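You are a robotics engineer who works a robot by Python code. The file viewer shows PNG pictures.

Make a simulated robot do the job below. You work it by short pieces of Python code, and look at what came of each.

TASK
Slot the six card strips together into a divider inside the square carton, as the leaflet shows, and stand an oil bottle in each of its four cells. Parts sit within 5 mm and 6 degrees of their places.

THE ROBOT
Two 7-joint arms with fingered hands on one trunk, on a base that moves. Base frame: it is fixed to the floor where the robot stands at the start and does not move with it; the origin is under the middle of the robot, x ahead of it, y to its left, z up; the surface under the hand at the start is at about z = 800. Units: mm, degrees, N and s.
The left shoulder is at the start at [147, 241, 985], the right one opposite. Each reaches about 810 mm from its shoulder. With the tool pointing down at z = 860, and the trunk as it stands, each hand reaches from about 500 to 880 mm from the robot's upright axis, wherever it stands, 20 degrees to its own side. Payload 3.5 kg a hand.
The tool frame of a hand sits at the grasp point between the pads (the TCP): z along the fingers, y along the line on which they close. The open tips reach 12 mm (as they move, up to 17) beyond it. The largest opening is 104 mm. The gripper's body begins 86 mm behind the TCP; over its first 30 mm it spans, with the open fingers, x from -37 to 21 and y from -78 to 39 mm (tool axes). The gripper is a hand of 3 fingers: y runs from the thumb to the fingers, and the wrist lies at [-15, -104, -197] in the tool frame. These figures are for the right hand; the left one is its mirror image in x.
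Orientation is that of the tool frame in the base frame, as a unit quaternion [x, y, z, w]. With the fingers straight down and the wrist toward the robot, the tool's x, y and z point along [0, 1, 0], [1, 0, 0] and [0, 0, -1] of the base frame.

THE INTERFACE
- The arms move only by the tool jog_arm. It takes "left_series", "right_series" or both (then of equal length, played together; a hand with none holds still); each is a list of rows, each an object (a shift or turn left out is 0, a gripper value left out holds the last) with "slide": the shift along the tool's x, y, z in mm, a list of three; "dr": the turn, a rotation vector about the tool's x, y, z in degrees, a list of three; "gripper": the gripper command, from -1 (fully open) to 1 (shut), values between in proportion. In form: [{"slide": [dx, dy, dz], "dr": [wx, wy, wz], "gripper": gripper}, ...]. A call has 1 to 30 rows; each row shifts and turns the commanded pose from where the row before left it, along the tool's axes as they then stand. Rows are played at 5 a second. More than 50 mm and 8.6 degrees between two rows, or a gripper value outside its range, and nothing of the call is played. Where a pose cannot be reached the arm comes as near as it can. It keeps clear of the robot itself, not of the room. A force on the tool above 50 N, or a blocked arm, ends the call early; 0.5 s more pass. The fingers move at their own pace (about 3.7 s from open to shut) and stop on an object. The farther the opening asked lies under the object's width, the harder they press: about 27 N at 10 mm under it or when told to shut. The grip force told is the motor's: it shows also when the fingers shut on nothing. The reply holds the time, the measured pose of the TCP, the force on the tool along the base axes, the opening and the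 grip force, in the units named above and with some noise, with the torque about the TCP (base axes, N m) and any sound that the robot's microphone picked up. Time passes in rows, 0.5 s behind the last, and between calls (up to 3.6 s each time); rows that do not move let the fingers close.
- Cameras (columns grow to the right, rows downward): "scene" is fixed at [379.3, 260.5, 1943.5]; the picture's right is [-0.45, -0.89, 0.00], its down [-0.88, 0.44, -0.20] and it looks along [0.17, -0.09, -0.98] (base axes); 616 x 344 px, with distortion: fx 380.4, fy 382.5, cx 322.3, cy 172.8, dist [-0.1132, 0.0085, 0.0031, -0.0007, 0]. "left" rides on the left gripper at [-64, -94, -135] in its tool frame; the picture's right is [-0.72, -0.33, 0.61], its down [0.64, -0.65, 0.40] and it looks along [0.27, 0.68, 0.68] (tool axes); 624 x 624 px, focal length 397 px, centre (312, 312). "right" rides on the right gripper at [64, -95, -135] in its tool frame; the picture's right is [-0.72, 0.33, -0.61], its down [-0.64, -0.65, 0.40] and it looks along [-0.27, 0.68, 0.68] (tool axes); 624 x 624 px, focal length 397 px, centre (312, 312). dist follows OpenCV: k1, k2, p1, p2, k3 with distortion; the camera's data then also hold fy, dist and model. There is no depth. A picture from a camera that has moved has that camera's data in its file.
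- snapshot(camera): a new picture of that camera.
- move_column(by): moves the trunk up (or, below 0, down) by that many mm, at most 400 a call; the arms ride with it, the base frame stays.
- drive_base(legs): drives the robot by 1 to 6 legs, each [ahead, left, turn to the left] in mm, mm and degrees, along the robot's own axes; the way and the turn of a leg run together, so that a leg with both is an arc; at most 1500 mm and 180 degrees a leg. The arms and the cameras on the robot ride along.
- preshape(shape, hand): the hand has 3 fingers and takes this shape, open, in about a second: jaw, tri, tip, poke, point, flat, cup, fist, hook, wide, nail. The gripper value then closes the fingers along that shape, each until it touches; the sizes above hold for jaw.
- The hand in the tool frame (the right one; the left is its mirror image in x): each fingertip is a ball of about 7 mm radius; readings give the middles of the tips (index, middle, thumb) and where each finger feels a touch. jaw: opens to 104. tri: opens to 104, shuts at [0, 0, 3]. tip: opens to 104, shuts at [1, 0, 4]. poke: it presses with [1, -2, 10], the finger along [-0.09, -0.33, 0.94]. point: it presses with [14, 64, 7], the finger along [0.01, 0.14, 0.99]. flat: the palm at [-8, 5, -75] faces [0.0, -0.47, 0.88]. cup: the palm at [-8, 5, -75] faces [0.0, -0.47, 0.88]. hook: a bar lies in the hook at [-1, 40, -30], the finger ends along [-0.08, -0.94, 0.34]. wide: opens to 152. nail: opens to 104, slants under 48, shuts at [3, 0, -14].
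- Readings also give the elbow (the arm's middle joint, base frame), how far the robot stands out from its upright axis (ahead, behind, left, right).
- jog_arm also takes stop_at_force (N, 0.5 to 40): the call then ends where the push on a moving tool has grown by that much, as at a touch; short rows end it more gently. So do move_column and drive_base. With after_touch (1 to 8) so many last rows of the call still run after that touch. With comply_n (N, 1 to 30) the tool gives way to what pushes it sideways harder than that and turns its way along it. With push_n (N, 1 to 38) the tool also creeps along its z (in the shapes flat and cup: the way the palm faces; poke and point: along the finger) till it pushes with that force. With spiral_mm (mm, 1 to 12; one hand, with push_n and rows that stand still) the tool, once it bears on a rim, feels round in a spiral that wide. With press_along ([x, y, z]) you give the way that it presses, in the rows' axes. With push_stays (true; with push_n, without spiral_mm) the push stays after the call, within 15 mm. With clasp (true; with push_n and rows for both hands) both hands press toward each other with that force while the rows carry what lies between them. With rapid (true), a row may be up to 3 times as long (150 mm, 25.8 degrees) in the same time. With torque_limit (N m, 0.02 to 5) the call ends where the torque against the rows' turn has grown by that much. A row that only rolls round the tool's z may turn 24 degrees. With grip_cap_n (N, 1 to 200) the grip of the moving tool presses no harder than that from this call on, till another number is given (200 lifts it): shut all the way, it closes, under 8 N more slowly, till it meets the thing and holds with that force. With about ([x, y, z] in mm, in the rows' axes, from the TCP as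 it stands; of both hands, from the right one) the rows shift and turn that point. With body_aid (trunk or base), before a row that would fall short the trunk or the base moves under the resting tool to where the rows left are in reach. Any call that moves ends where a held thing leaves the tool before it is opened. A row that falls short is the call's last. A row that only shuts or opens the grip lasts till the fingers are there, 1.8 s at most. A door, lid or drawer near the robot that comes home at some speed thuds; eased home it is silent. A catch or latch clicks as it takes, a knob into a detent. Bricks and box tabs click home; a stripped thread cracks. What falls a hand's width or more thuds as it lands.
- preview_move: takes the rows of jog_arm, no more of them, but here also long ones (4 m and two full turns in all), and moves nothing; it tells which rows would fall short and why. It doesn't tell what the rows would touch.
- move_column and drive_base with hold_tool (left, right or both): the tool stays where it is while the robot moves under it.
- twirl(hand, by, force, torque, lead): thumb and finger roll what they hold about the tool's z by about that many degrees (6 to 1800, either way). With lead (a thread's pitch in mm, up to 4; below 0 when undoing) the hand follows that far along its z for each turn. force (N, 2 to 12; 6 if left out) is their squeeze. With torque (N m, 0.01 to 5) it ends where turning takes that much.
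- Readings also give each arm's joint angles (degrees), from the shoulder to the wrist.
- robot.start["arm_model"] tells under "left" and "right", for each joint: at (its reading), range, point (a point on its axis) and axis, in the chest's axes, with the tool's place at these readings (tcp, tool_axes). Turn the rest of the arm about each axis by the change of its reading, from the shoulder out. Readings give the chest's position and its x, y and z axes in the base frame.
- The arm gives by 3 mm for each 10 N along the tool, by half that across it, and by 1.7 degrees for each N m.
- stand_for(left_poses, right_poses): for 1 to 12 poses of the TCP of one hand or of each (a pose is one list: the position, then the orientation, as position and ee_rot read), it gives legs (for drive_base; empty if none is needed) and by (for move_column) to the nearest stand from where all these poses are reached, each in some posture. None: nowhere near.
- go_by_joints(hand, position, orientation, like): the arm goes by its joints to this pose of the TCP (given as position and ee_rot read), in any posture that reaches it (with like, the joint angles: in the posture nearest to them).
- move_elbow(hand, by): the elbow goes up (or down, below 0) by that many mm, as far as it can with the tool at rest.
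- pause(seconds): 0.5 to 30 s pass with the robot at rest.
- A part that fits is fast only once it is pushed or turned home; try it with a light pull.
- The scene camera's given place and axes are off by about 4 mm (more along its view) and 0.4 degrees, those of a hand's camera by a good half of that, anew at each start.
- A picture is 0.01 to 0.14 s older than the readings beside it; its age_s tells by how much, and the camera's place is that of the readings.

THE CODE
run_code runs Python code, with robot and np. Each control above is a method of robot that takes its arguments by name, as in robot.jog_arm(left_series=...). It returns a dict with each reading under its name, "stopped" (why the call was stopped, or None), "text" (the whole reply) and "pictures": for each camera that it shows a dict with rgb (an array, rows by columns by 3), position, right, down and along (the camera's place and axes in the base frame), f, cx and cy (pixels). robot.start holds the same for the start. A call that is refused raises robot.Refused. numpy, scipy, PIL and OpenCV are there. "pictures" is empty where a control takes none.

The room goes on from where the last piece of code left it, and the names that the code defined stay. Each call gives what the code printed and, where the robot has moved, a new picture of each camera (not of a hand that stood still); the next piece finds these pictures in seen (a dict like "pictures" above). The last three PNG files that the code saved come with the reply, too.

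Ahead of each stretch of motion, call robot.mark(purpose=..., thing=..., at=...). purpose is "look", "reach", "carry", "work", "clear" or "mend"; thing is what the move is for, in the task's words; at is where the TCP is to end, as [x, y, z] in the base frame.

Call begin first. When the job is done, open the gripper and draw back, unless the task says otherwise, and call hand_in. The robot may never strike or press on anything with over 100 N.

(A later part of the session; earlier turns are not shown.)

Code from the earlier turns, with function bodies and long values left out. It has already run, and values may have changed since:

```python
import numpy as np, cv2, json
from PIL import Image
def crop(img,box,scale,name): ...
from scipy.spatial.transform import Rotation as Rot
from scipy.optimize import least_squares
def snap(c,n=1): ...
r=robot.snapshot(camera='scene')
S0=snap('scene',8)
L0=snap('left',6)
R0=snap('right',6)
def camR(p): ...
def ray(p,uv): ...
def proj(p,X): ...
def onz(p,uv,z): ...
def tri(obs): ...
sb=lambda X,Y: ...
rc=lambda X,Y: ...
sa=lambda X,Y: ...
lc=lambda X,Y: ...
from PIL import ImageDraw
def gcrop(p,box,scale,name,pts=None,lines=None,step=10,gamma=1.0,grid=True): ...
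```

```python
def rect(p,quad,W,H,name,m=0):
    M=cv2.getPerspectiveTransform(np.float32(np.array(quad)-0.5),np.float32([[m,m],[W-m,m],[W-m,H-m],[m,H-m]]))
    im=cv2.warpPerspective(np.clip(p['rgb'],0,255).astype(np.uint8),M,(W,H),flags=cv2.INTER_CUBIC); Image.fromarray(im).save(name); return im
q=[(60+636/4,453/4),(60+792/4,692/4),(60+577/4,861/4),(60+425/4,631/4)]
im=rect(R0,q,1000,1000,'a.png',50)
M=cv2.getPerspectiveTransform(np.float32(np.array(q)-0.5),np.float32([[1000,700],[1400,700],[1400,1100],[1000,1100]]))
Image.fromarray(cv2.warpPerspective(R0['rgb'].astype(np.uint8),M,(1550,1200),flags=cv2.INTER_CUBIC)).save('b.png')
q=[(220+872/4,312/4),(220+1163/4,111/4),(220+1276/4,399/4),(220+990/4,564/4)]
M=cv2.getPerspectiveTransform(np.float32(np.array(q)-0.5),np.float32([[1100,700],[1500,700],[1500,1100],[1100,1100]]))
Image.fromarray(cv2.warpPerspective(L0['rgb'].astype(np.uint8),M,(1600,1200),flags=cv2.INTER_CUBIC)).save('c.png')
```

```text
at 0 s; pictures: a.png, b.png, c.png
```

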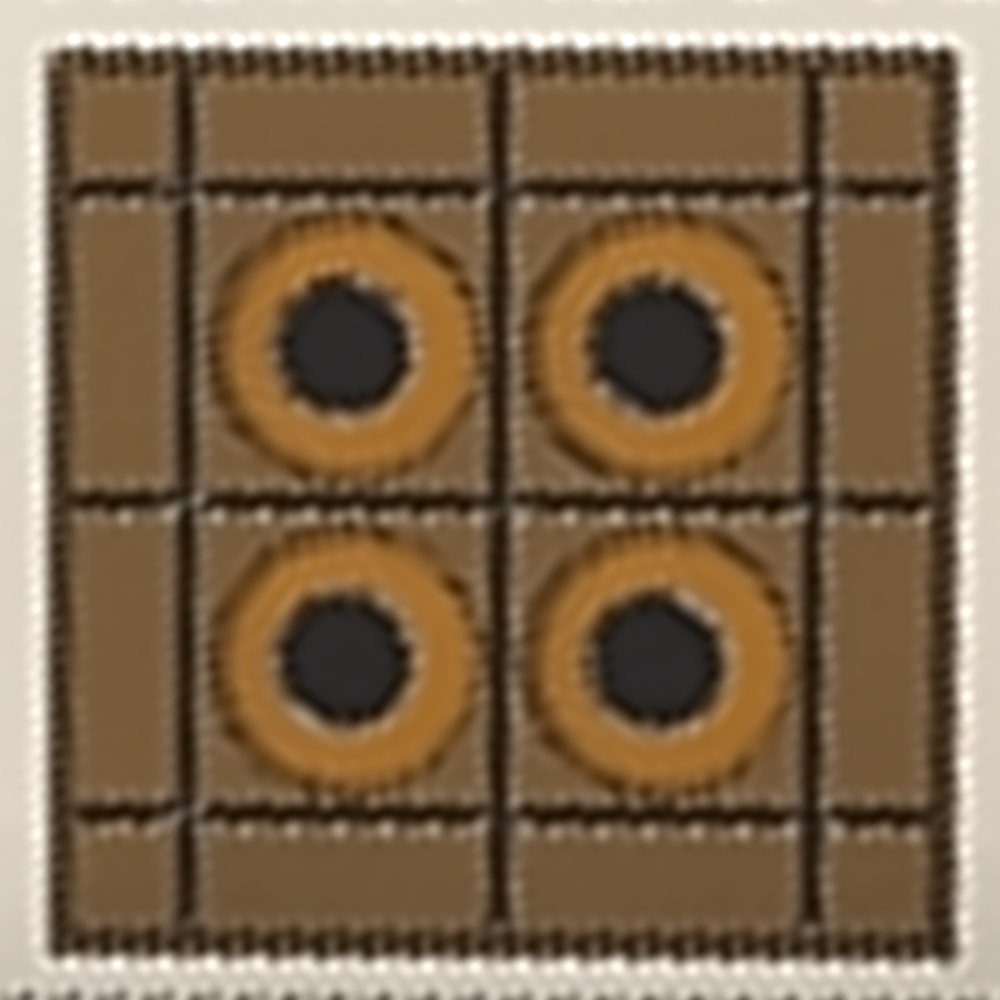

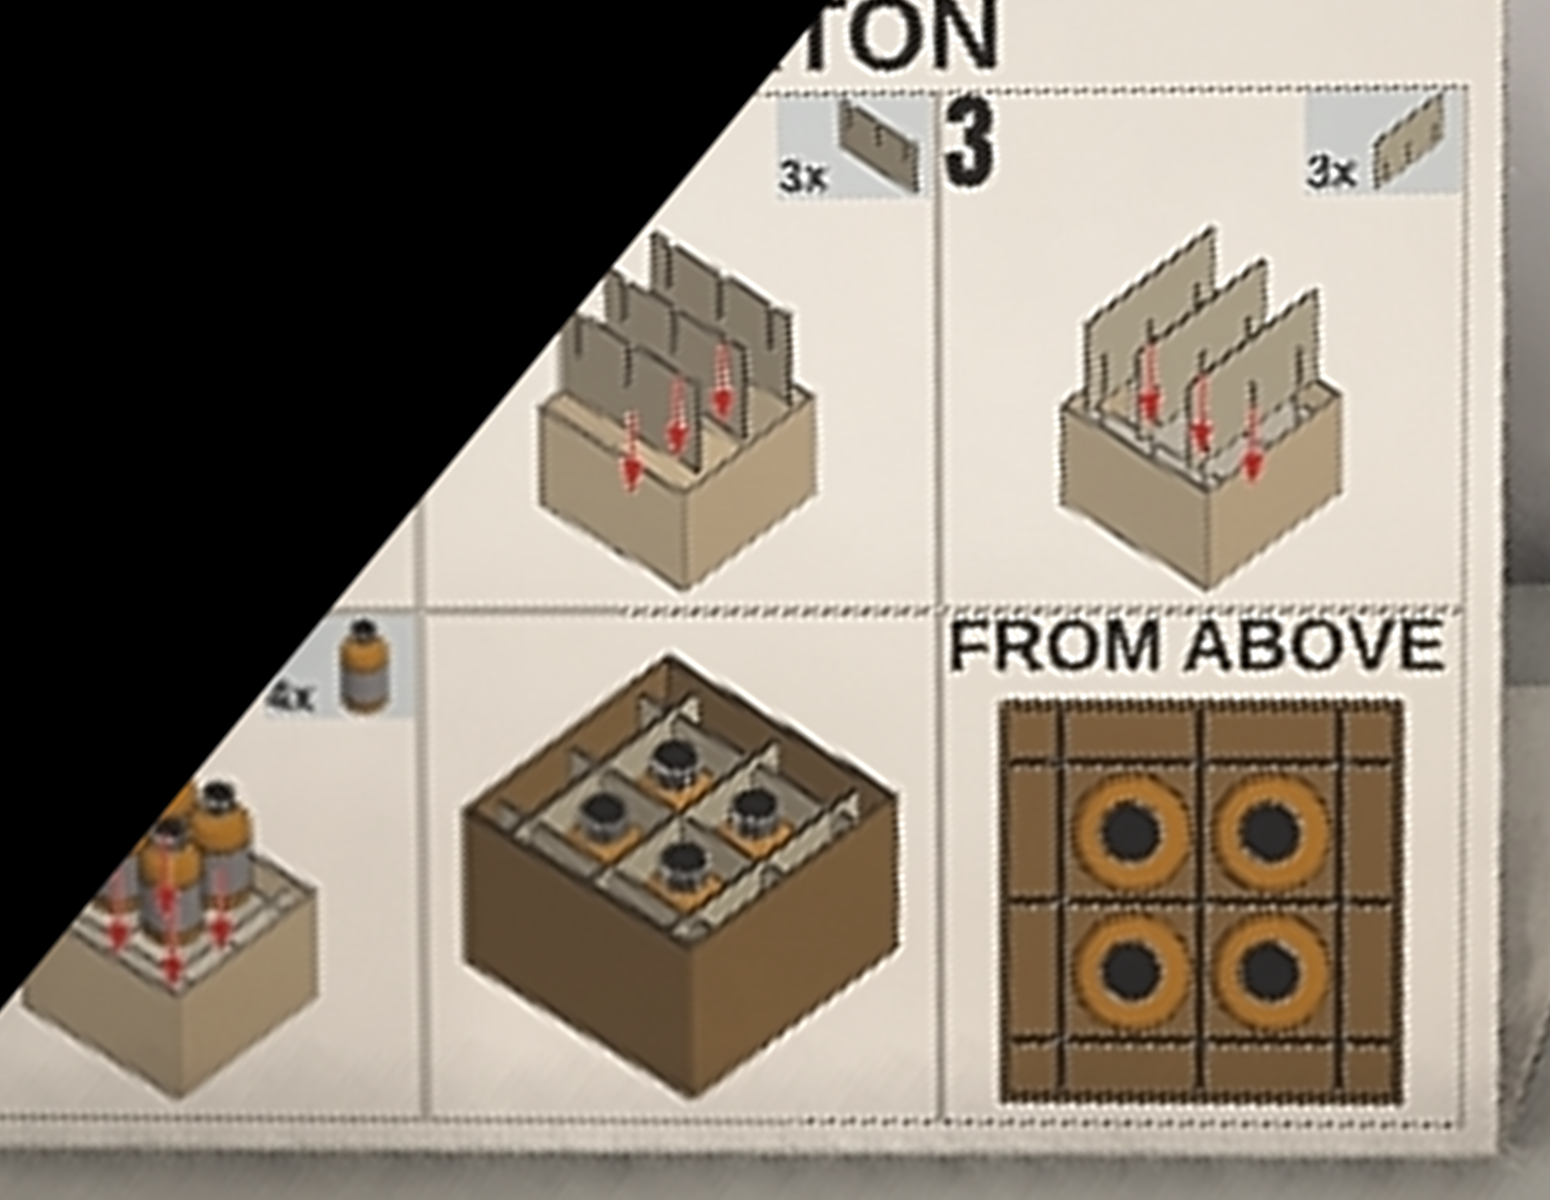

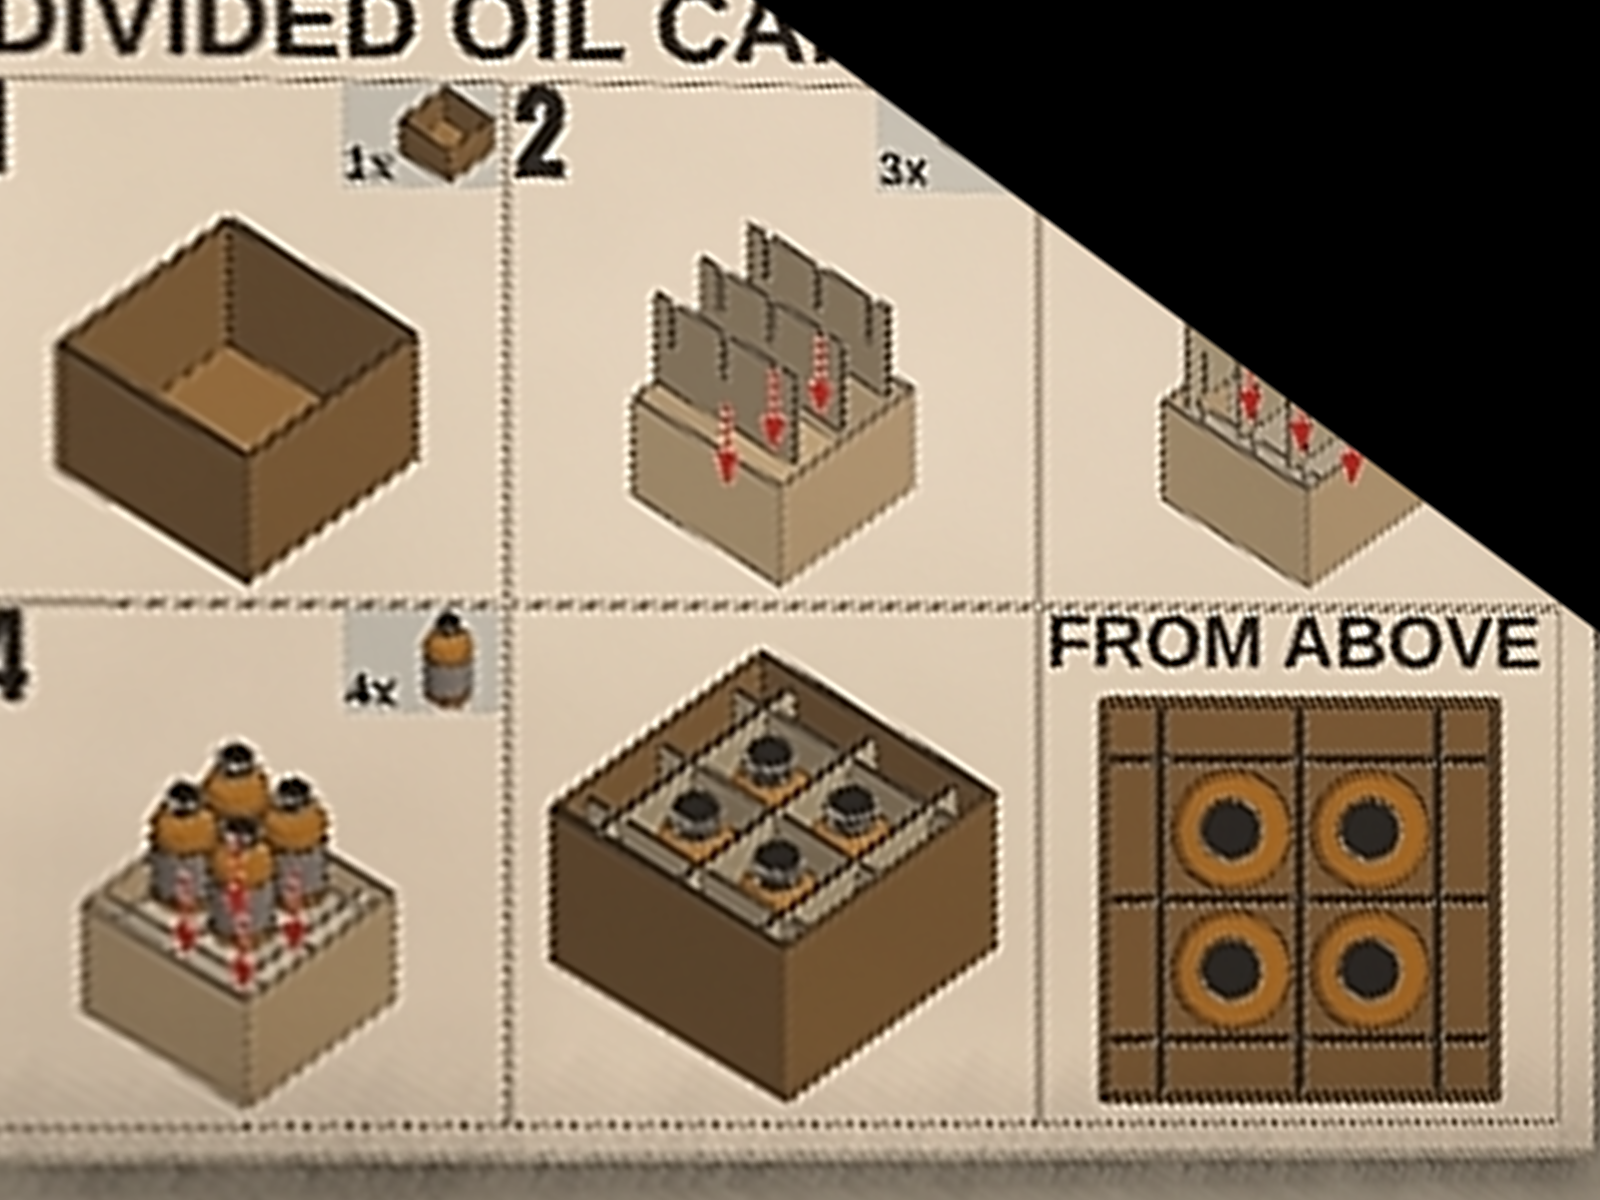

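```python
def multi(p,centers,half,scale,name,cols=3,gamma=1.0,pts=None,lines=None,stretch=True):
    ims=[]
    for c in centers:
        box=(int(c[0])-half,int(c[1])-half,int(c[0])+half,int(c[1])+half)
        img=np.asarray(p['rgb'],float)
        if stretch:
            sub=img[max(box[1],0):max(box[3],1),max(box[0],0):max(box[2],1)]
            if sub.size:
                lo,hi=np.percentile(sub,[0.5,99.5]); img=(img-lo)/(hi-lo+1e-6)*235+10
        ims.append(gcrop(img,box,scale,'_t.jpg',step=5,gamma=gamma,pts=pts,lines=lines))
    w=ims[0].width; rows=-(-len(ims)//cols)
    out=Image.new('RGB',(w*min(cols,len(ims)),w*rows))
    for i,im in enumerate(ims): out.paste(im,((i%cols)*w,(i//cols)*w))
    out.save(name)
multi(R0,[(150,232),(255,371),(100,513),(70,520),(120,284),(208,400)],16,15,'a.png')
multi(S0,[(351,128),(413,116),(428,176),(365,191),(406,128),(354,137)],10,24,'b.png')
ps=[robot.snapshot(camera='left')['pictures']['left'] for i in range(5)]
for p in ps: print(p['position'],list(p['along']),p['age_s'])
print(np.std([p['rgb'].astype(float) for p in ps],0).mean())
```

```text
[ 337.2  304.7 1279. ] [np.float64(0.6842), np.float64(0.2702), np.float64(-0.6774)] 0.092
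[ 337.2  304.7 1279. ] [np.float64(0.6842), np.float64(0.2702), np.float64(-0.6774)] 0.092
[ 337.2  304.7 1279. ] [np.float64(0.6842), np.float64(0.2702), np.float64(-0.6774)] 0.092
[ 337.2  304.7 1279. ] [np.float64(0.6842), np.float64(0.2702), np.float64(-0.6774)] 0.092
[ 337.2  304.7 1279. ] [np.float64(0.6842), np.float64(0.2702), np.float64(-0.6774)] 0.092
3.9736212871058707
at 0 s; pictures: a.png, b.png
```

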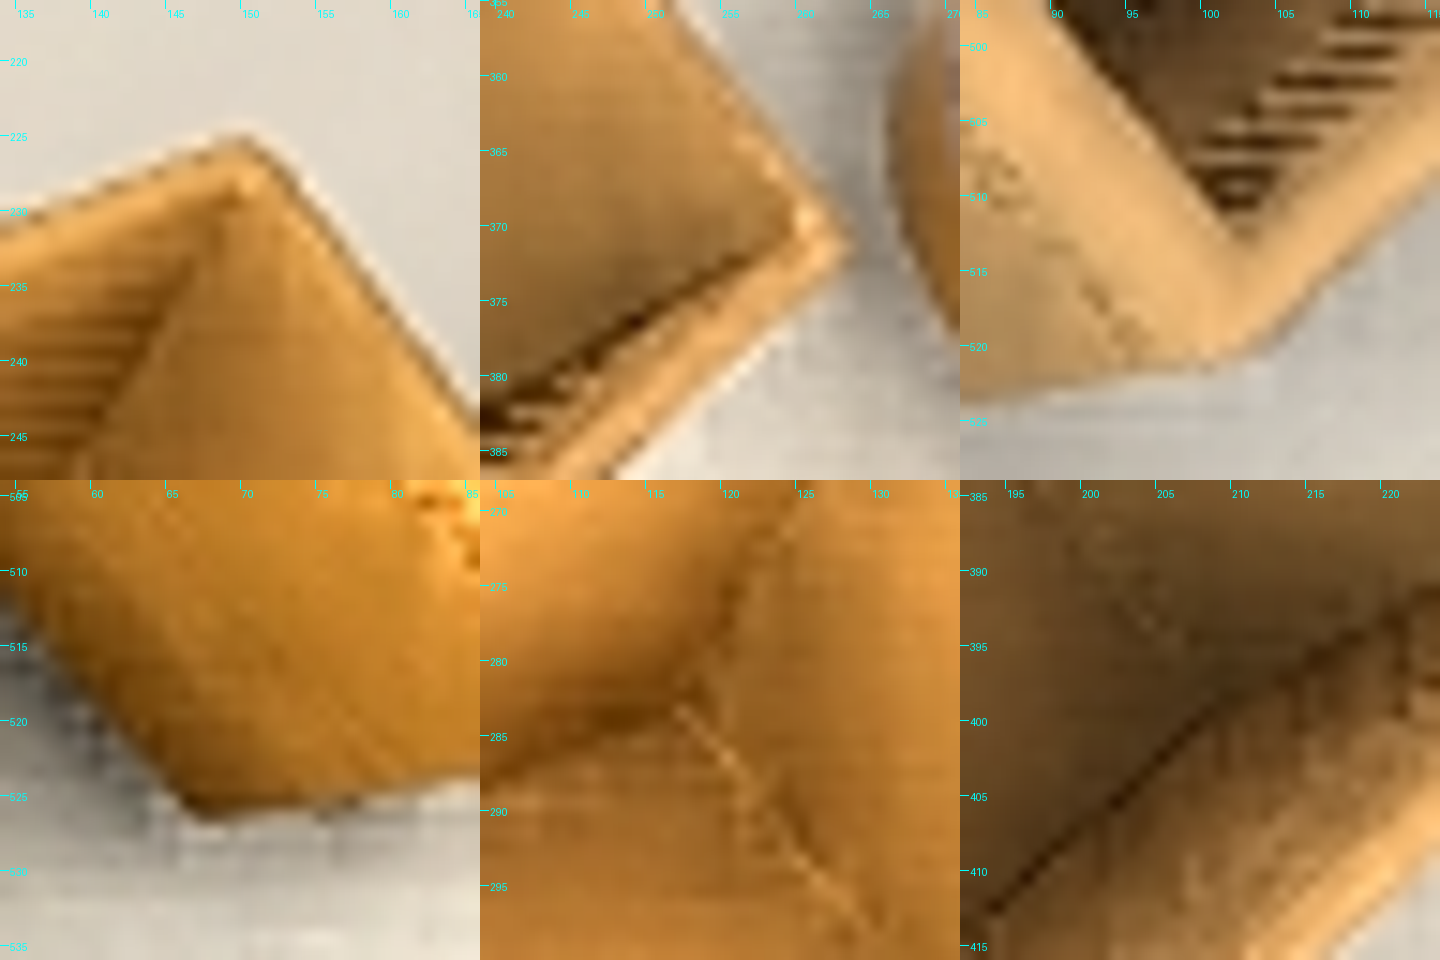

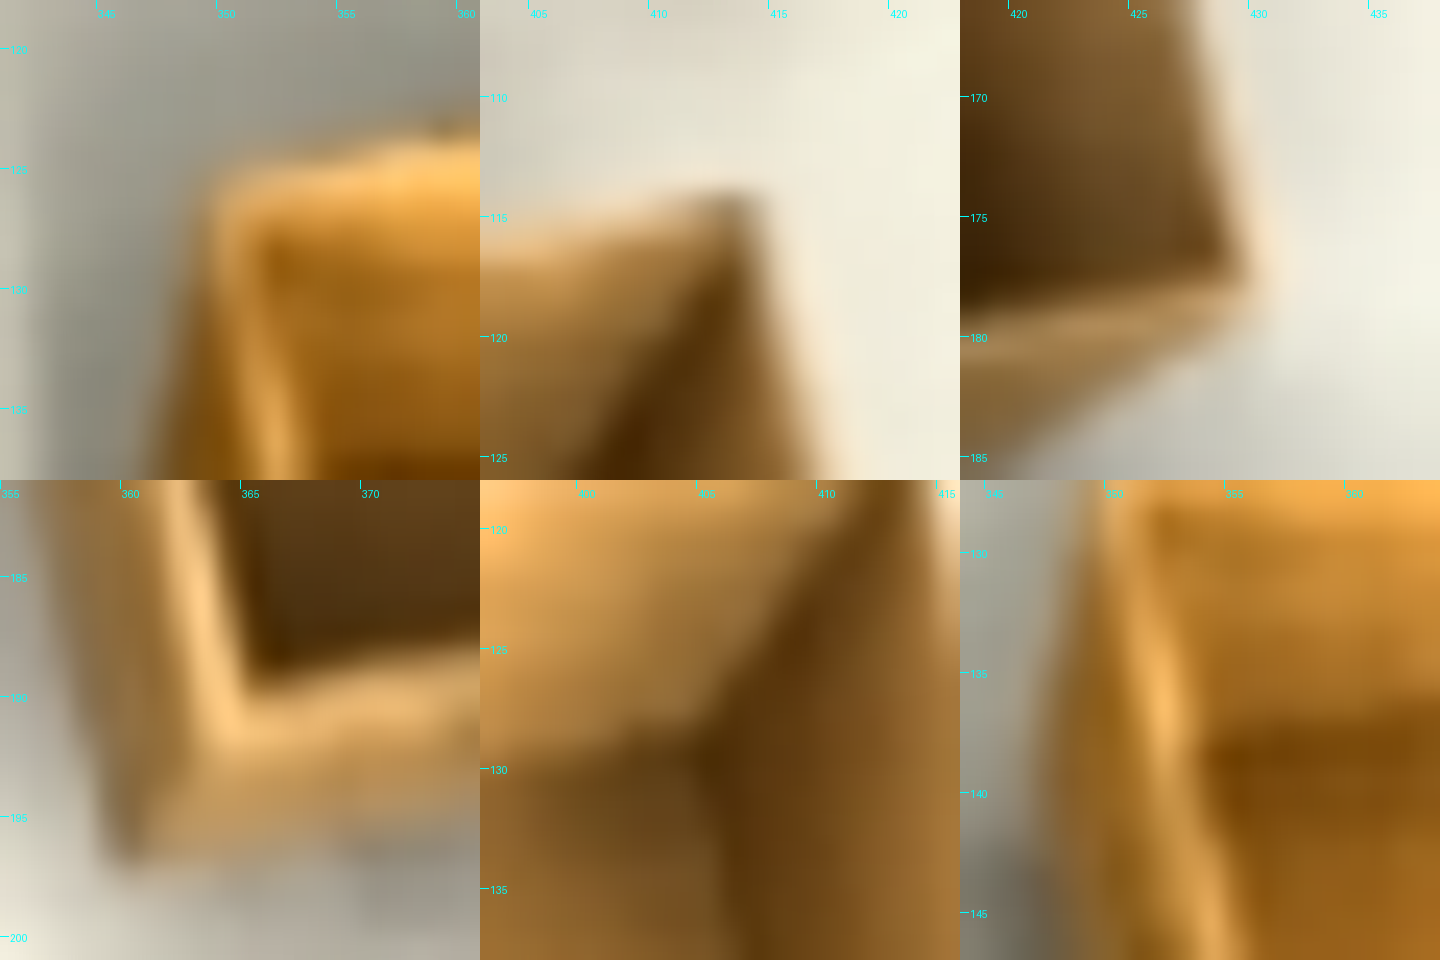

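```python
S0['cam']='scene';L0['cam']='left';R0['cam']='right'
PAR={}; PRI={}
def addpar(n,v,s=None):
    PAR[n]=np.atleast_1d(np.array(v,float)).copy()
    if s is not None: PRI[n]=(PAR[n].copy(),np.broadcast_to(np.array(s,float),PAR[n].shape).copy())
addpar('scene',np.zeros(6),[4,4,8,.4,.4,.4]); addpar('left',np.zeros(6),[2.5,2.5,3,.25,.25,.25]); addpar('right',np.zeros(6),[2.5,2.5,3,.25,.25,.25])
addpar('zt',800,5); addpar('box',[527,-18,-17]); addpar('boxdim',[187,125,3.5],[10,20,1])
addpar('sd',[176,112,64.5,3.0,56],[10,10,3,.5,5]); addpar('rack',[578,437,-19,41,815])
def cor(p,P=None):
    P=PAR if P is None else P
    q=dict(p); e=P[p['cam']].copy()
    if 'id' in p and p['id'] in P: e=e+P[p['id']]
    R=camR(p); q['position']=np.array(p['position'])+R@e[:3]; R=R@Rot.from_rotvec(np.radians(e[3:])).as_matrix()
    q['right'],q['down'],q['along']=R.T; return q
def Rz(a): return Rot.from_euler('z',a,degrees=True).as_matrix()
def boxpt(P,sx,sy,top,inner=False,key='box'):
    W,H,t=P['boxdim']; h=W/2-(t if inner else 0)
    return np.array([P[key][0],P[key][1],P['zt'][0]])+Rz(P[key][2])@np.array([sx*h,sy*h,H if top else (t if inner else 0)])
def rackpt(P,i,n,l,z):
    x,y,a,pit,z0=P['rack']; return np.array([x,y,z0])+Rz(a)@np.array([i*pit+n,l,z])
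OBS=[]
def ob(p,f,uv,s=0.5): OBS.append((p,f,np.array(uv,float),s))
B=lambda *a:(lambda P:boxpt(P,*a))
ob(R0,B(1,1,1),(150.7,224.3)); ob(R0,B(1,-1,1),(264,371.3)); ob(R0,B(-1,-1,1),(101.8,523),1); ob(R0,B(-1,-1,0),(66.8,527.3)); ob(R0,B(-1,-1,1,1),(102.7,513.8),1)
ob(R0,B(1,1,0,1),(117.7,282.8),1); ob(R0,B(1,-1,0,1),(209,399),1)
ob(S0,B(1,1,1),(349.3,125)); ob(S0,B(1,-1,1),(415.3,113.2)); ob(S0,B(-1,-1,1),(431.4,178.6)); ob(S0,B(-1,1,1,1),(365.2,190)); ob(S0,B(-1,1,0),(359.7,197.6)); ob(S0,B(1,-1,0,1),(405.2,128),1);ob(S0,B(-1,-1,1,1),(429.8,177.6))
def K(i,n,l,z,k=0): return lambda P:rackpt(P,i,n*P['sd'][3]/2,l*P['sd'][0]/2+k*P['sd'][2],P['sd'][1] if z==1 else (0 if z==0 else P['sd'][4]))
for i,uv in enumerate([(413.5,344),(405.5,311.7),(398.2,282.7),(391.7,256.2),(385.7,232.3),(380.4,210.3)]): ob(L0,K(i,0,-1,1),uv)
for i,uv in enumerate([(454,377),(445.3,347.7),(437.5,321),(430.2,296.7),(423.5,274),(417.5,253.3)]): ob(L0,K(i,0,-1,0),uv)
for i,uv in enumerate([(283.7,395),(282.3,365.7),(281.3,339)]): ob(L0,K(i,0,1,1),uv)
ob(L0,K(0,-1,0,.5,-1),(416.5,370.2));ob(L0,K(0,-1,0,.5,0),(368,387));ob(L0,K(0,-1,0,.5,1),(325,402))
for i,a in enumerate([(742,766),(728,648),(716,532),(703,416),(690,303),(675,190)]): ob(S0,K(i,0,-1,1),sa(*a))
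for i,a in enumerate([(216,834),(208,717),(198,598),(190,486),(182,373),(175,262)]): ob(S0,K(i,0,1,1),sa(*a))
ob(S0,K(0,0,-1,0),sa(778,797))
addpar('bh',115,20)
addpar('b1',[772,-82]);addpar('b2',[700,-199]);addpar('b3',[599,154]);addpar('b4',[440,-390])
C=lambda n:(lambda P:np.r_[P[n],P['zt']+P['bh']])
ob(S0,C('b1'),sb(402,127));ob(R0,C('b1'),rc(996,164),1);ob(S0,C('b2'),sb(682,155));ob(R0,C('b2'),rc(1155,492),1);ob(S0,C('b3'),sb(134,654));ob(L0,C('b3'),(563,190),1);ob(S0,C('b4'),sb(1250,430))
for n,o in {'q1':[(R0,(60+636/4,453/4)),(L0,(220+872/4,312/4))],'q2':[(R0,(60+792/4,692/4)),(L0,(220+1163/4,111/4)),(S0,sb(157,67))],'q3':[(R0,(60+577/4,861/4)),(L0,(220+1276/4,399/4)),(S0,sb(164,236))],'q4':[(R0,(60+425/4,631/4)),(L0,(220+990/4,564/4))]}.items():
    addpar(n,tri(o)[0])
    for p,uv in o: ob(p,(lambda n:lambda P:P[n])(n),uv)
def solve(names,resf,verbose=True,loss='soft_l1'):
    sizes=[len(PAR[n]) for n in names]; idx=np.cumsum([0]+sizes)
    def un(x):
        P=dict(PAR)
        for n,a,b in zip(names,idx[:-1],idx[1:]): P[n]=x[a:b]
        return P
    def f(x):
        P=un(x); r=[resf(P)]+[(P[n]-PRI[n][0])/PRI[n][1] for n in names if n in PRI]
        return np.concatenate(r)
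    o=least_squares(f,np.concatenate([PAR[n] for n in names]),loss=loss,f_scale=2.0)
    P=un(o.x); cov=np.linalg.pinv(o.jac.T@o.jac); sd=np.sqrt(np.diag(cov))
    for n,a,b in zip(names,idx[:-1],idx[1:]):
        PAR[n]=P[n].copy()
        if verbose: print(n,np.round(P[n],2).tolist(),'+-',np.round(sd[a:b],2).tolist())
    if verbose: print('rms',np.sqrt(np.mean(o.fun**2)),len(o.fun))
    return o
def ptres(P,OB=None):
    cache={}; r=[]
    for p,f,uv,s in (OBS if OB is None else OB):
        if id(p) not in cache: cache[id(p)]=cor(p,P)
        r.append((proj(cache[id(p)],f(P))[0]-uv)/s)
    return np.concatenate(r)
o=solve(list(PAR),ptres)
print(ptres(PAR).reshape(-1,2).T)
```

```text
scene [-4.72, 0.31, 7.0, 0.06, -0.15, 0.3] +- [3.89, 3.31, 5.44, 0.19, 0.21, 0.2]
left [1.38, 0.43, -0.65, 0.03, 0.11, 0.04] +- [2.17, 2.1, 2.19, 0.18, 0.16, 0.15]
right [1.69, -0.51, -1.18, -0.05, -0.11, -0.23] +- [2.24, 2.11, 2.23, 0.19, 0.18, 0.18]
zt [798.35] +- [3.81]
box [532.79, -18.49, -16.05] +- [2.63, 2.41, 0.22]
boxdim [189.48, 123.95, 3.72] +- [1.52, 1.83, 0.41]
sd [177.18, 111.5, 65.02, 3.08, 55.92] +- [1.6, 1.18, 0.75, 0.46, 1.08]
rack [587.12, 443.06, -19.11, 40.14, 814.55] +- [3.02, 2.97, 0.21, 0.37, 4.46]
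bh [114.76] +- [3.12]
b1 [776.75, -79.87] +- [4.45, 3.13]
b2 [702.54, -196.77] +- [4.03, 3.77]
b3 [599.7, 155.58] +- [3.14, 2.28]
b4 [455.75, -376.88] +- [3.27, 5.13]
q1 [901.53, 106.2, 906.49] +- [5.49, 2.59, 3.8]
q2 [862.02, 10.89, 907.8] +- [4.92, 2.76, 3.64]
q3 [815.12, 29.31, 818.4] +- [4.7, 2.7, 4.32]
q4 [853.61, 125.04, 817.71] +- [5.18, 2.54, 4.49]
rms 0.45870290896321025 152
[[ 0.6  0.3 -0.5  0.3 -0.  -0.7  0.3  0.5 -1.  -0.2 -0.4 -0.1 -0.1 -0.2  0.1  0.1  0.2  0.2  0.3 -0.   0.   0.2  0.   0.2  0.2 -0.1 -1.  -0.2 -0.1 -0.  -0.1
   0.4 -1.4 -1.1 -1.1 -0.9 -0.6  0.4  0.2 -0.   0.4  0.4  0.5  0.5  1.6  0.1 -0.3  0.4 -0.5  1.2 -0.7  0.  -0.  -0.  -0.2  0.1  0.2 -0.4 -0.1  0.6  0.3  0.3]
 [ 0.2 -0.2 -0.9  1.  -0.1 -0.5  0.5  0.8  0.8 -0.3  0.1  0.3  0.2 -0.4  0.9  0.6  0.1  0.2 -0.2 -0.2 -0.9 -0.4 -0.  -0.2  0.3  0.1  0.1  0.1 -0.3 -0.7  0.
   0.2 -0.3 -0.4 -0.6 -0.3 -0.3  0.2  0.4  0.1  0.7 -0.   0.   0.   0.4 -0.2  0.  -0.3 -0.1  0.3 -0.   0.   0.  -0.  -0.1  0.  -0.3  0.1 -0.1 -0.7 -0.3  0.3]]
at 0 s; pictures: none, as the robot has not moved
```

```python
AM=robot.start['arm_model']; ST=dict(robot.start)
def fk(h,q,full=False):
    m=AM[h]; T=np.eye(4); pts=[]
    for i in range(7):
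        a=np.array(m['axis'][i]); a=a/np.linalg.norm(a); p=np.array(m['point'][i])
        pts.append((T@np.r_[p,1])[:3])
        R=Rot.from_rotvec(a*np.radians(q[i]-m['at'][i])).as_matrix(); A=np.eye(4);A[:3,:3]=R;A[:3,3]=p-R@p; T=T@A
    pos=(T@np.r_[m['tcp'],1])[:3]; R=T[:3,:3]@np.array(m['tool_axes']).T
    return (pos,R,np.array(pts)) if full else (pos,R)
DOWN=np.array([[0,1,0],[1,0,0],[0,0,-1.]]).T
def down(yaw): return Rz(yaw)@DOWN
def Rx(a): return Rot.from_euler('x',a,degrees=True).as_matrix()
def Ry(a): return Rot.from_euler('y',a,degrees=True).as_matrix()
def ik(h,pos,R,dz=0,q0=None,dxy=(0,0)):
    cp=np.array(ST['chest position'])+[dxy[0],dxy[1],dz]; cR=np.array(ST['chest axes']).T
    pt=cR.T@(np.array(pos)-cp); Rt=cR.T@R; rg=np.array(AM[h]['range']); mid=rg.mean(1); hw=(rg[:,1]-rg[:,0])/2
    def f(q):
        p,Rr=fk(h,q); return np.r_[(p-pt),np.degrees(Rot.from_matrix(Rr@Rt.T).as_rotvec())*3,0.5*((q-mid)/hw)**3]
    q0=np.array(ST[h+'_joint angles']) if q0 is None else q0
    o=least_squares(f,np.clip(q0,rg[:,0]+1,rg[:,1]-1),bounds=(rg[:,0],rg[:,1]),max_nfev=80)
    el=cp+cR@fk(h,o.x,True)[2][3]
    return o.x,np.linalg.norm(o.fun[:6]),np.min(hw-abs(o.x-mid)),el
poses=[('left',(587,443,915),down(-19)),('left',(587,443,1040),down(-19)),('left',(777,377,915),down(-19)),('left',(470,0,1040),down(-16)),('left',(470,0,903),down(-16)),('left',(595,-36,903),down(-16)),
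('left',(560,150,1100),Rx(-90)@down(0)),('right',(560,60,1100),Rx(90)@down(0)),('right',(551,44,1040),down(74)),('right',(515,-81,1040),down(74)),('right',(515,-81,903),down(74)),('right',(551,44,903),down(74))]
for dz in (0,150,300):
    print(dz)
    for h,p,R in poses:
        q,e,m,el=ik(h,p,R,dz); print(h,p,q,'err %.1f margin %.0f'%(e,m),el)
```

```text
0
left (587, 443, 915) [106.8  76.5 -60.5  91.7  92.3 -78.6  -3.7] err 0.0 margin 36 [243.  528.3 992.3]
left (587, 443, 1040) [132.4  64.9 -68.1  74.8  93.1 -95.5  -5.9] err 0.0 margin 19 [ 284.9  502.8 1050.6]
left (777, 377, 915) [118.6  27.2 -57.6  21.2  75.3 -75.8 -27.7] err 0.0 margin 19 [ 422.2  357.3 1037.3]
left (470, 0, 1040) [146.6  19.  -76.1 106.8  94.1 -93.7  75.4] err 0.0 margin 21 [ 382.4  312.8 1162.2]
left (470, 0, 903) [134.7  20.6 -87.  124.4  77.7 -86.   90.1] err 0.0 margin 20 [ 414.4  320.2 1104.2]
left (595, -36, 903) [126.3  12.5 -86.7  94.2  71.5 -80.7  68. ] err 0.0 margin 34 [ 436.8  278.2 1066.4]
left (560, 150, 1100) [ 83.5  66.6 -35.8 119.9 102.  -30.2  84. ] err 0.0 margin 24 [278.2 511.  943.2]
right (560, 60, 1100) [  90.4   24.8  -44.7  120.1 -136.7   51.2  -56. ] err 0.0 margin 24 [ 418.8 -348.4  905. ]
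right (551, 44, 1040) [ 121.3    9.6  -53.8   82.1  -90.    90.5 -172. ] err 21.9 margin 0 [ 440.8 -267.4 1055.6]
right (515, -81, 1040) [ 108.3   18.   -30.2   97.6  -90.   111.9 -172. ] err 16.5 margin 0 [ 439.5 -319.6  996.5]
right (515, -81, 903) [ 102.1   37.3  -55.2  115.5  -90.    83.8 -172. ] err 20.4 margin 0 [ 401.2 -403.9  962.1]
right (551, 44, 903) [ 115.3   19.1  -74.    96.1  -90.    69.9 -172. ] err 12.8 margin 0 [ 440.  -312.8 1015.4]
150
left (587, 443, 915) [ 75.1  80.4 -53.4  97.1  87.7 -54.9  -5.2] err 0.0 margin 47 [ 216.7  534.4 1106. ]
left (587, 443, 1040) [101.   77.9 -58.7  93.7  91.7 -74.8  -3.8] err 0.0 margin 40 [ 235.7  530.7 1134.6]
left (777, 377, 915) [102.   36.3 -69.9  38.1  87.2 -58.5 -22.4] err 0.0 margin 36 [ 404.7  397.9 1104.3]
left (470, 0, 1040) [133.4  20.5 -88.3 125.5  75.6 -85.5  91.4] err 0.0 margin 19 [ 417.4  319.6 1247.7]
left (470, 0, 903) [ 114.    18.7 -100.3  129.    49.4  -85.3   98.8] err 0.0 margin 15 [ 442.   310.9 1145.8]
left (595, -36, 903) [105.6  13.3 -90.4  98.3  49.4 -76.9  73.5] err 0.0 margin 36 [ 446.2  282.2 1107. ]
left (560, 150, 1100) [ 51.4  66.9 -30.5 122.5 114.9 -15.9  50.3] err 0.0 margin 21 [ 235.6  512.6 1033.9]
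right (560, 60, 1100) [  52.9   13.8  -32.3  122.8 -142.4   47.   -87.2] err 0.0 margin 21 [ 324.8 -297.   896. ]
right (551, 44, 1040) [ 115.5   19.8  -76.6   96.9  -90.    67.3 -172. ] err 12.2 margin 0 [ 439.2 -316.  1164.7]
right (515, -81, 1040) [ 103.7   39.4  -60.   116.7  -90.    79.4 -172. ] err 20.8 margin 0 [ 396.1 -412.4 1118. ]
right (515, -81, 903) [ 138.1   36.7 -130.5  119.7  -90.    22.9 -172. ] err 13.7 margin 0 [ 382.6 -402.9 1234.9]
right (551, 44, 903) [ 119.7   19.5 -107.5   98.6  -90.    37.5 -172. ] err 6.8 margin 0 [ 438.8 -314.8 1171.2]
300
left (587, 443, 915) [ 68.4  73.7 -69.6  87.   86.  -32.2 -10.2] err 0.0 margin 57 [ 235.7  522.7 1217.5]
left (587, 443, 1040) [ 70.6  79.7 -52.6  96.5  86.6 -51.4  -5.7] err 0.0 margin 48 [ 216.7  533.6 1248.9]
left (777, 377, 915) [ 93.6  23.4 -98.5  11.4 130.2 -40.7 -48. ] err 6.5 margin 9 [ 421.1  334.4 1195. ]
left (470, 0, 1040) [ 111.4   18.7 -100.8  128.5   46.6  -85.7   98.5] err 0.0 margin 15 [ 442.1  311.1 1281.7]
left (470, 0, 903) [ 65.3  20.9 -83.5 117.   11.6 -87.5  72.3] err 0.0 margin 27 [ 353.9  321.7 1078.5]
left (595, -36, 903) [ 84.7  11.  -91.9  87.   29.2 -67.2  71.9] err 0.0 margin 34 [ 417.4  270.3 1150.7]
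left (560, 150, 1100) [ 70.9  67.8 -81.4 109.4  44.9  22.8 109. ] err 0.0 margin 35 [ 257.6  509.4 1198.1]
right (560, 60, 1100) [  37.    17.1  -36.8  109.6 -129.2   23.1 -114.2] err 0.0 margin 34 [ 250.7 -312.2 1009.4]
right (551, 44, 1040) [ 119.9   18.7 -110.2   98.1  -90.    34.8 -172. ] err 6.2 margin 0 [ 439.7 -311.2 1320.8]
right (515, -81, 1040) [ 139.    34.3 -134.8  118.9  -90.    18.4 -172. ] err 12.1 margin 0 [ 386.9 -393.2 1389.8]
right (515, -81, 903) [ 122.7   23.2 -145.8  104.1 -129.3    1.4 -140. ] err 0.0 margin 1 [ 429.8 -344.3 1319.5]
right (551, 44, 903) [ 113.8    7.3 -132.1   86.1  -90.1   11.7 -172. ] err 2.9 margin 0 [ 449.9 -257.1 1281. ]
at 0 s; pictures: none, as the robot has not moved
```

```python
from scipy.spatial.transform import Slerp
from scipy.interpolate import PchipInterpolator
CMD={h:[np.array(ST[h+'_position'],float),Rot.from_quat(ST[h+'_ee_rot']).as_matrix()] for h in ('left','right')}
def meas(h,r=None):
    r=ST if r is None else r
    return np.array(r[h+'_position'],float),Rot.from_quat(r[h+'_ee_rot']).as_matrix()
def G(w): return float(np.clip(1-w/52.,-1,1))
def dense(h,wps,blend=25):
    # polyline through waypoints with rounded corners; returns dense poses and a path length measure
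    Ps=[CMD[h][0]]+[np.array(w[0],float) for w in wps]; Rs=[CMD[h][1]]
    for w in wps: Rs.append(Rs[-1] if w[1] is None else w[1])
    d=[max(np.hypot(np.linalg.norm(Ps[i+1]-Ps[i]),4.5*np.degrees(Rot.from_matrix(Rs[i+1]@Rs[i].T).magnitude())),1e-3) for i in range(len(wps))]
    s=np.r_[0,np.cumsum(d)]; Ps=np.array(Ps); Q=Rot.from_matrix(np.array(Rs)).as_quat()
    for i in range(1,len(Q)):
        if Q[i]@Q[i-1]<0: Q[i]*=-1
    sl=Slerp(s,Rot.from_quat(Q))
    def raw(u): return np.array([np.interp(u,s,Ps[:,k]) for k in range(3)]),sl(np.clip(u,0,s[-1]))
    def at(u):
        for i in range(1,len(s)-1):
            b=min(blend,d[i-1]/2,d[i]/2)
            if abs(u-s[i])<b:
                t=(u-s[i]+b)/(2*b); a,m,c=raw(s[i]-b),raw(s[i]),raw(s[i]+b)
                p=(1-t)**2*a[0]+2*t*(1-t)*m[0]+t*t*c[0]
                v=(1-t)**2*(m[1].inv()*a[1]).as_rotvec()+t*t*(m[1].inv()*c[1]).as_rotvec()
                return p,(m[1]*Rot.from_rotvec(v)).as_matrix()
        p,r=raw(u); return p,r.as_matrix()
    return at,s[-1]
def prof(n):
    k=np.arange(n)+.5; ramp=max(min(3,n/3),.5); v=np.minimum(1,np.minimum(k,n-k)/ramp); return np.cumsum(v)/v.sum()
def torows(h,poses,grip=None):
    p,R=CMD[h]; rows=[]
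    for i,(q,Q) in enumerate(poses):
        row={'slide':(R.T@(q-p)).tolist(),'dr':np.degrees(Rot.from_matrix(R.T@Q).as_rotvec()).tolist()}
        if grip is not None:
            g=grip((i+1)/len(poses)) if callable(grip) else grip
            if g is not None: row['gripper']=G(g)
        rows.append(row); p,R=q,Q
    return rows
def show(r,hs=('left','right')):
    print('t',r.get('t'),'stopped',r['stopped'],{k:r[k] for k in r if 'sound' in k or 'short' in k or 'note' in k})
    for h in hs:
        p,R=meas(h,r)
        print(h,p,'dp',p-CMD[h][0],'drot',np.round(np.degrees(Rot.from_matrix(R@CMD[h][1].T).as_rotvec()),2).tolist(),'F',r[h+'_contact_force'],'T',r[h+'_ft_torque'],'w',r[h+'_grip_width'],'gf',r[h+'_grasp_force'],r[h+'_fingertips'],{k:r[k] for k in r if k.startswith(h) and ('touch' in k or 'mean' in k)},'q',r[h+'_joint angles'])
def move(left=None,right=None,gl=None,gr=None,v=150,hold=0,blend=25,preview=False,nmin=1,quiet=False,**kw):
    global ST
    D={h:dense(h,w,blend) for h,w in (('left',left),('right',right)) if w is not None}
    Lm=max(d[1] for d in D.values()); n=nmin
    while np.diff(np.r_[0,prof(n)]).max()*Lm>v/5: n+=1
    assert n+hold<=30,(n,Lm)
    args={};ends={}
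    for h,(at,L) in D.items():
        poses=[at(u*L) for u in prof(n)]; poses+=[poses[-1]]*hold; ends[h]=poses[-1]
        args[h+'_series']=torows(h,poses,gl if h=='left' else gr)
    if preview:
        print(n,robot.preview_move(**args)['text']); return
    r=robot.jog_arm(**args,**kw); ST=r
    for h in D:
        CMD[h]=list(ends[h]) if r['stopped'] is None else list(meas(h,r))
    if not quiet: show(r,list(D))
    return r
PICS={}
def pic(c,name,n=4):
    p=snap(c,n); p['cam']=c; p['id']='pic_'+name
    p['tool']={h:meas(h) for h in ('left','right')}; p['cmd']={h:tuple(CMD[h]) for h in CMD}; p['tips']={h:np.array(ST[h+'_fingertips']) for h in CMD}; PICS[name]=p; return p
g1=rackpt(PAR,0,0,22,PAR['sd'][1]); print(g1)
hov=g1+[0,0,40]; mid=CMD['left'][0]+0.6*(hov-CMD['left'][0])+[0,0,15]
move(left=[(mid,down(-12)),(hov,down(-19.1))],preview=True)
robot.mark(purpose='reach',thing='first card strip',at=(g1-[0,0,4]).tolist())
r=move(left=[(mid,down(-12))],gl=22)
print(r['text'])
L1=pic('left','L1')
```

```text
[594.3 463.8 926. ]
13 every row is in reach
left fingertips at the last pose, as now bent (base frame): [[647.0, 440.0, 963.0], [654.0, 456.0, 962.0], [538.0, 484.0, 965.0]]
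t 2.1 stopped None {}
left [ 529.6  427.2 1052.2] dp [0.9 1.7 1. ] drot [-0.0, -0.0, -0.02] F [-0.6, 0.4, -0.9] T [-0.03, -0.02, 0.0] w 22.3 gf 0.0 [[-5.7, 14.0, 3.6], [10.5, 15.7, 2.4], [0.0, -15.6, 2.0]] {} q [146.6, 73.3, -80.7, 91.4, 96.9, -96.3, 9.4]
t: 2.1
left_position: [529.6, 427.2, 1052.2]
left_ee_rot: [0.777, 0.629, 0.0, 0.0]
left_contact_force: [-0.6, 0.4, -0.9]
left_ft_torque: [-0.03, -0.02, 0.0]
left_grip_width: 22.3
left_grasp_force: 0.0
left_shape: jaw
left_fingertips: [[-5.7, 14.0, 3.6], [10.5, 15.7, 2.4], [0.0, -15.6, 2.0]]
left_joint angles: [146.6, 73.3, -80.7, 91.4, 96.9, -96.3, 9.4]
left_elbow: [237.1, 521.2, 1051.9]
right_position: [465.4, -82.6, 1122.7]
right_ee_rot: [0.707, 0.707, 0.0, 0.0]
right_contact_force: [-0.2, 0.0, 0.1]
right_ft_torque: [0.03, -0.01, 0.02]
right_grip_width: 103.4
right_grasp_force: 0.0
right_shape: jaw
right_fingertips: [[6.4, 57.4, 3.3], [-11.6, 58.5, 4.4], [-0.2, -58.6, 1.7]]
right_joint angles: [149.1, 23.0, -64.8, 98.4, -84.8, 115.2, -103.2]
right_elbow: [366.2, -335.3, 1170.1]
left joints allow a turn about the tool's z of: [70.0, -80.0]
trunk travel left (down, up): [-86.0, 668.0]
robot x, y, heading: [0.6, 0.2, -0.1]
stands out: [587.0, 240.0, 581.0, 404.0]
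chest position: [128.7, 0.5, 992.0]
chest axes: [[0.934, 0.0, -0.3574], [0.0, 1.0, -0.0001], [0.3574, 0.0001, 0.934]]
at 2 s; pictures: scene, left
```

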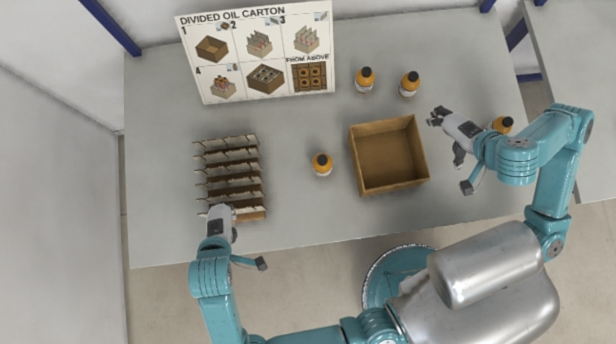

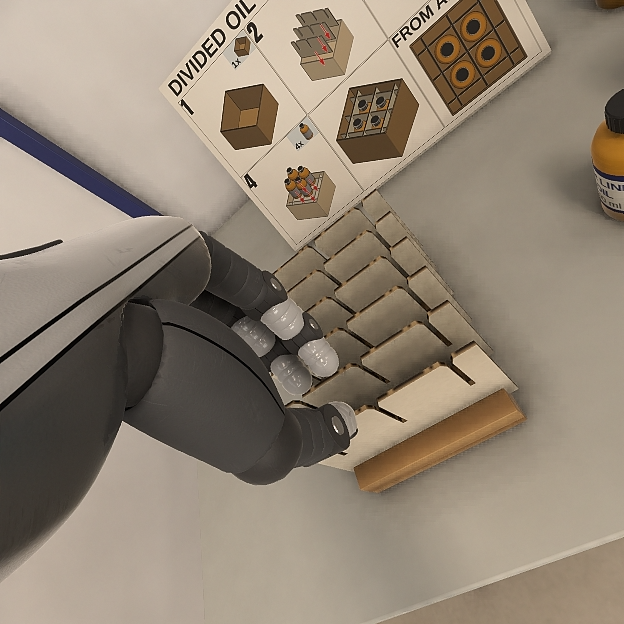

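```python
def strip_outline(P):
    L,H,pit,t,sb_=P['sd']; w=P.get('sw',np.array([3.6,4,6]))
    pts=[(-L/2,0),(-L/2,H)]
    for k in (-1,0,1):
        c=k*pit; pts+=[(c-w[0]/2-w[1],H),(c-w[0]/2,H-w[2]),(c-w[0]/2,sb_),(c+w[0]/2,sb_),(c+w[0]/2,H-w[2]),(c+w[0]/2+w[1],H)]
    return pts+[(L/2,H),(L/2,0),(-L/2,0)]
c=cor(L1)
lines=[proj(c,[rackpt(PAR,i,-1.5,l,z) for l,z in strip_outline(PAR)]) for i in range(2)]
p,R=L1['tool']['left']
gcrop(L1,(220,250,540,500),4.5,'a.png',lines=lines,pts=proj(c,p+L1['tips']['left']@R.T),gamma=.7)
print('cam in tool',R.T@(L1['position']-p),np.round(R.T@camR(L1),4).T.tolist())
p,R=meas('left',robot.start);print('cam in tool',R.T@(L0['position']-p),np.round(R.T@camR(L0),4).T.tolist())
gcrop(L1,(120,200,400,500),4.5,'b.png',gamma=.55)
```

```text
cam in tool [ -64.6  -95.4 -136. ] [[-0.7197, -0.3263, 0.6129], [0.6404, -0.6531, 0.4042], [0.2684, 0.6834, 0.679]]
cam in tool [ -63.2  -92.8 -137.8] [[-0.7201, -0.3252, 0.613], [0.6396, -0.6538, 0.4044], [0.2692, 0.6832, 0.6787]]
at 2 s; pictures: a.png, b.png
```

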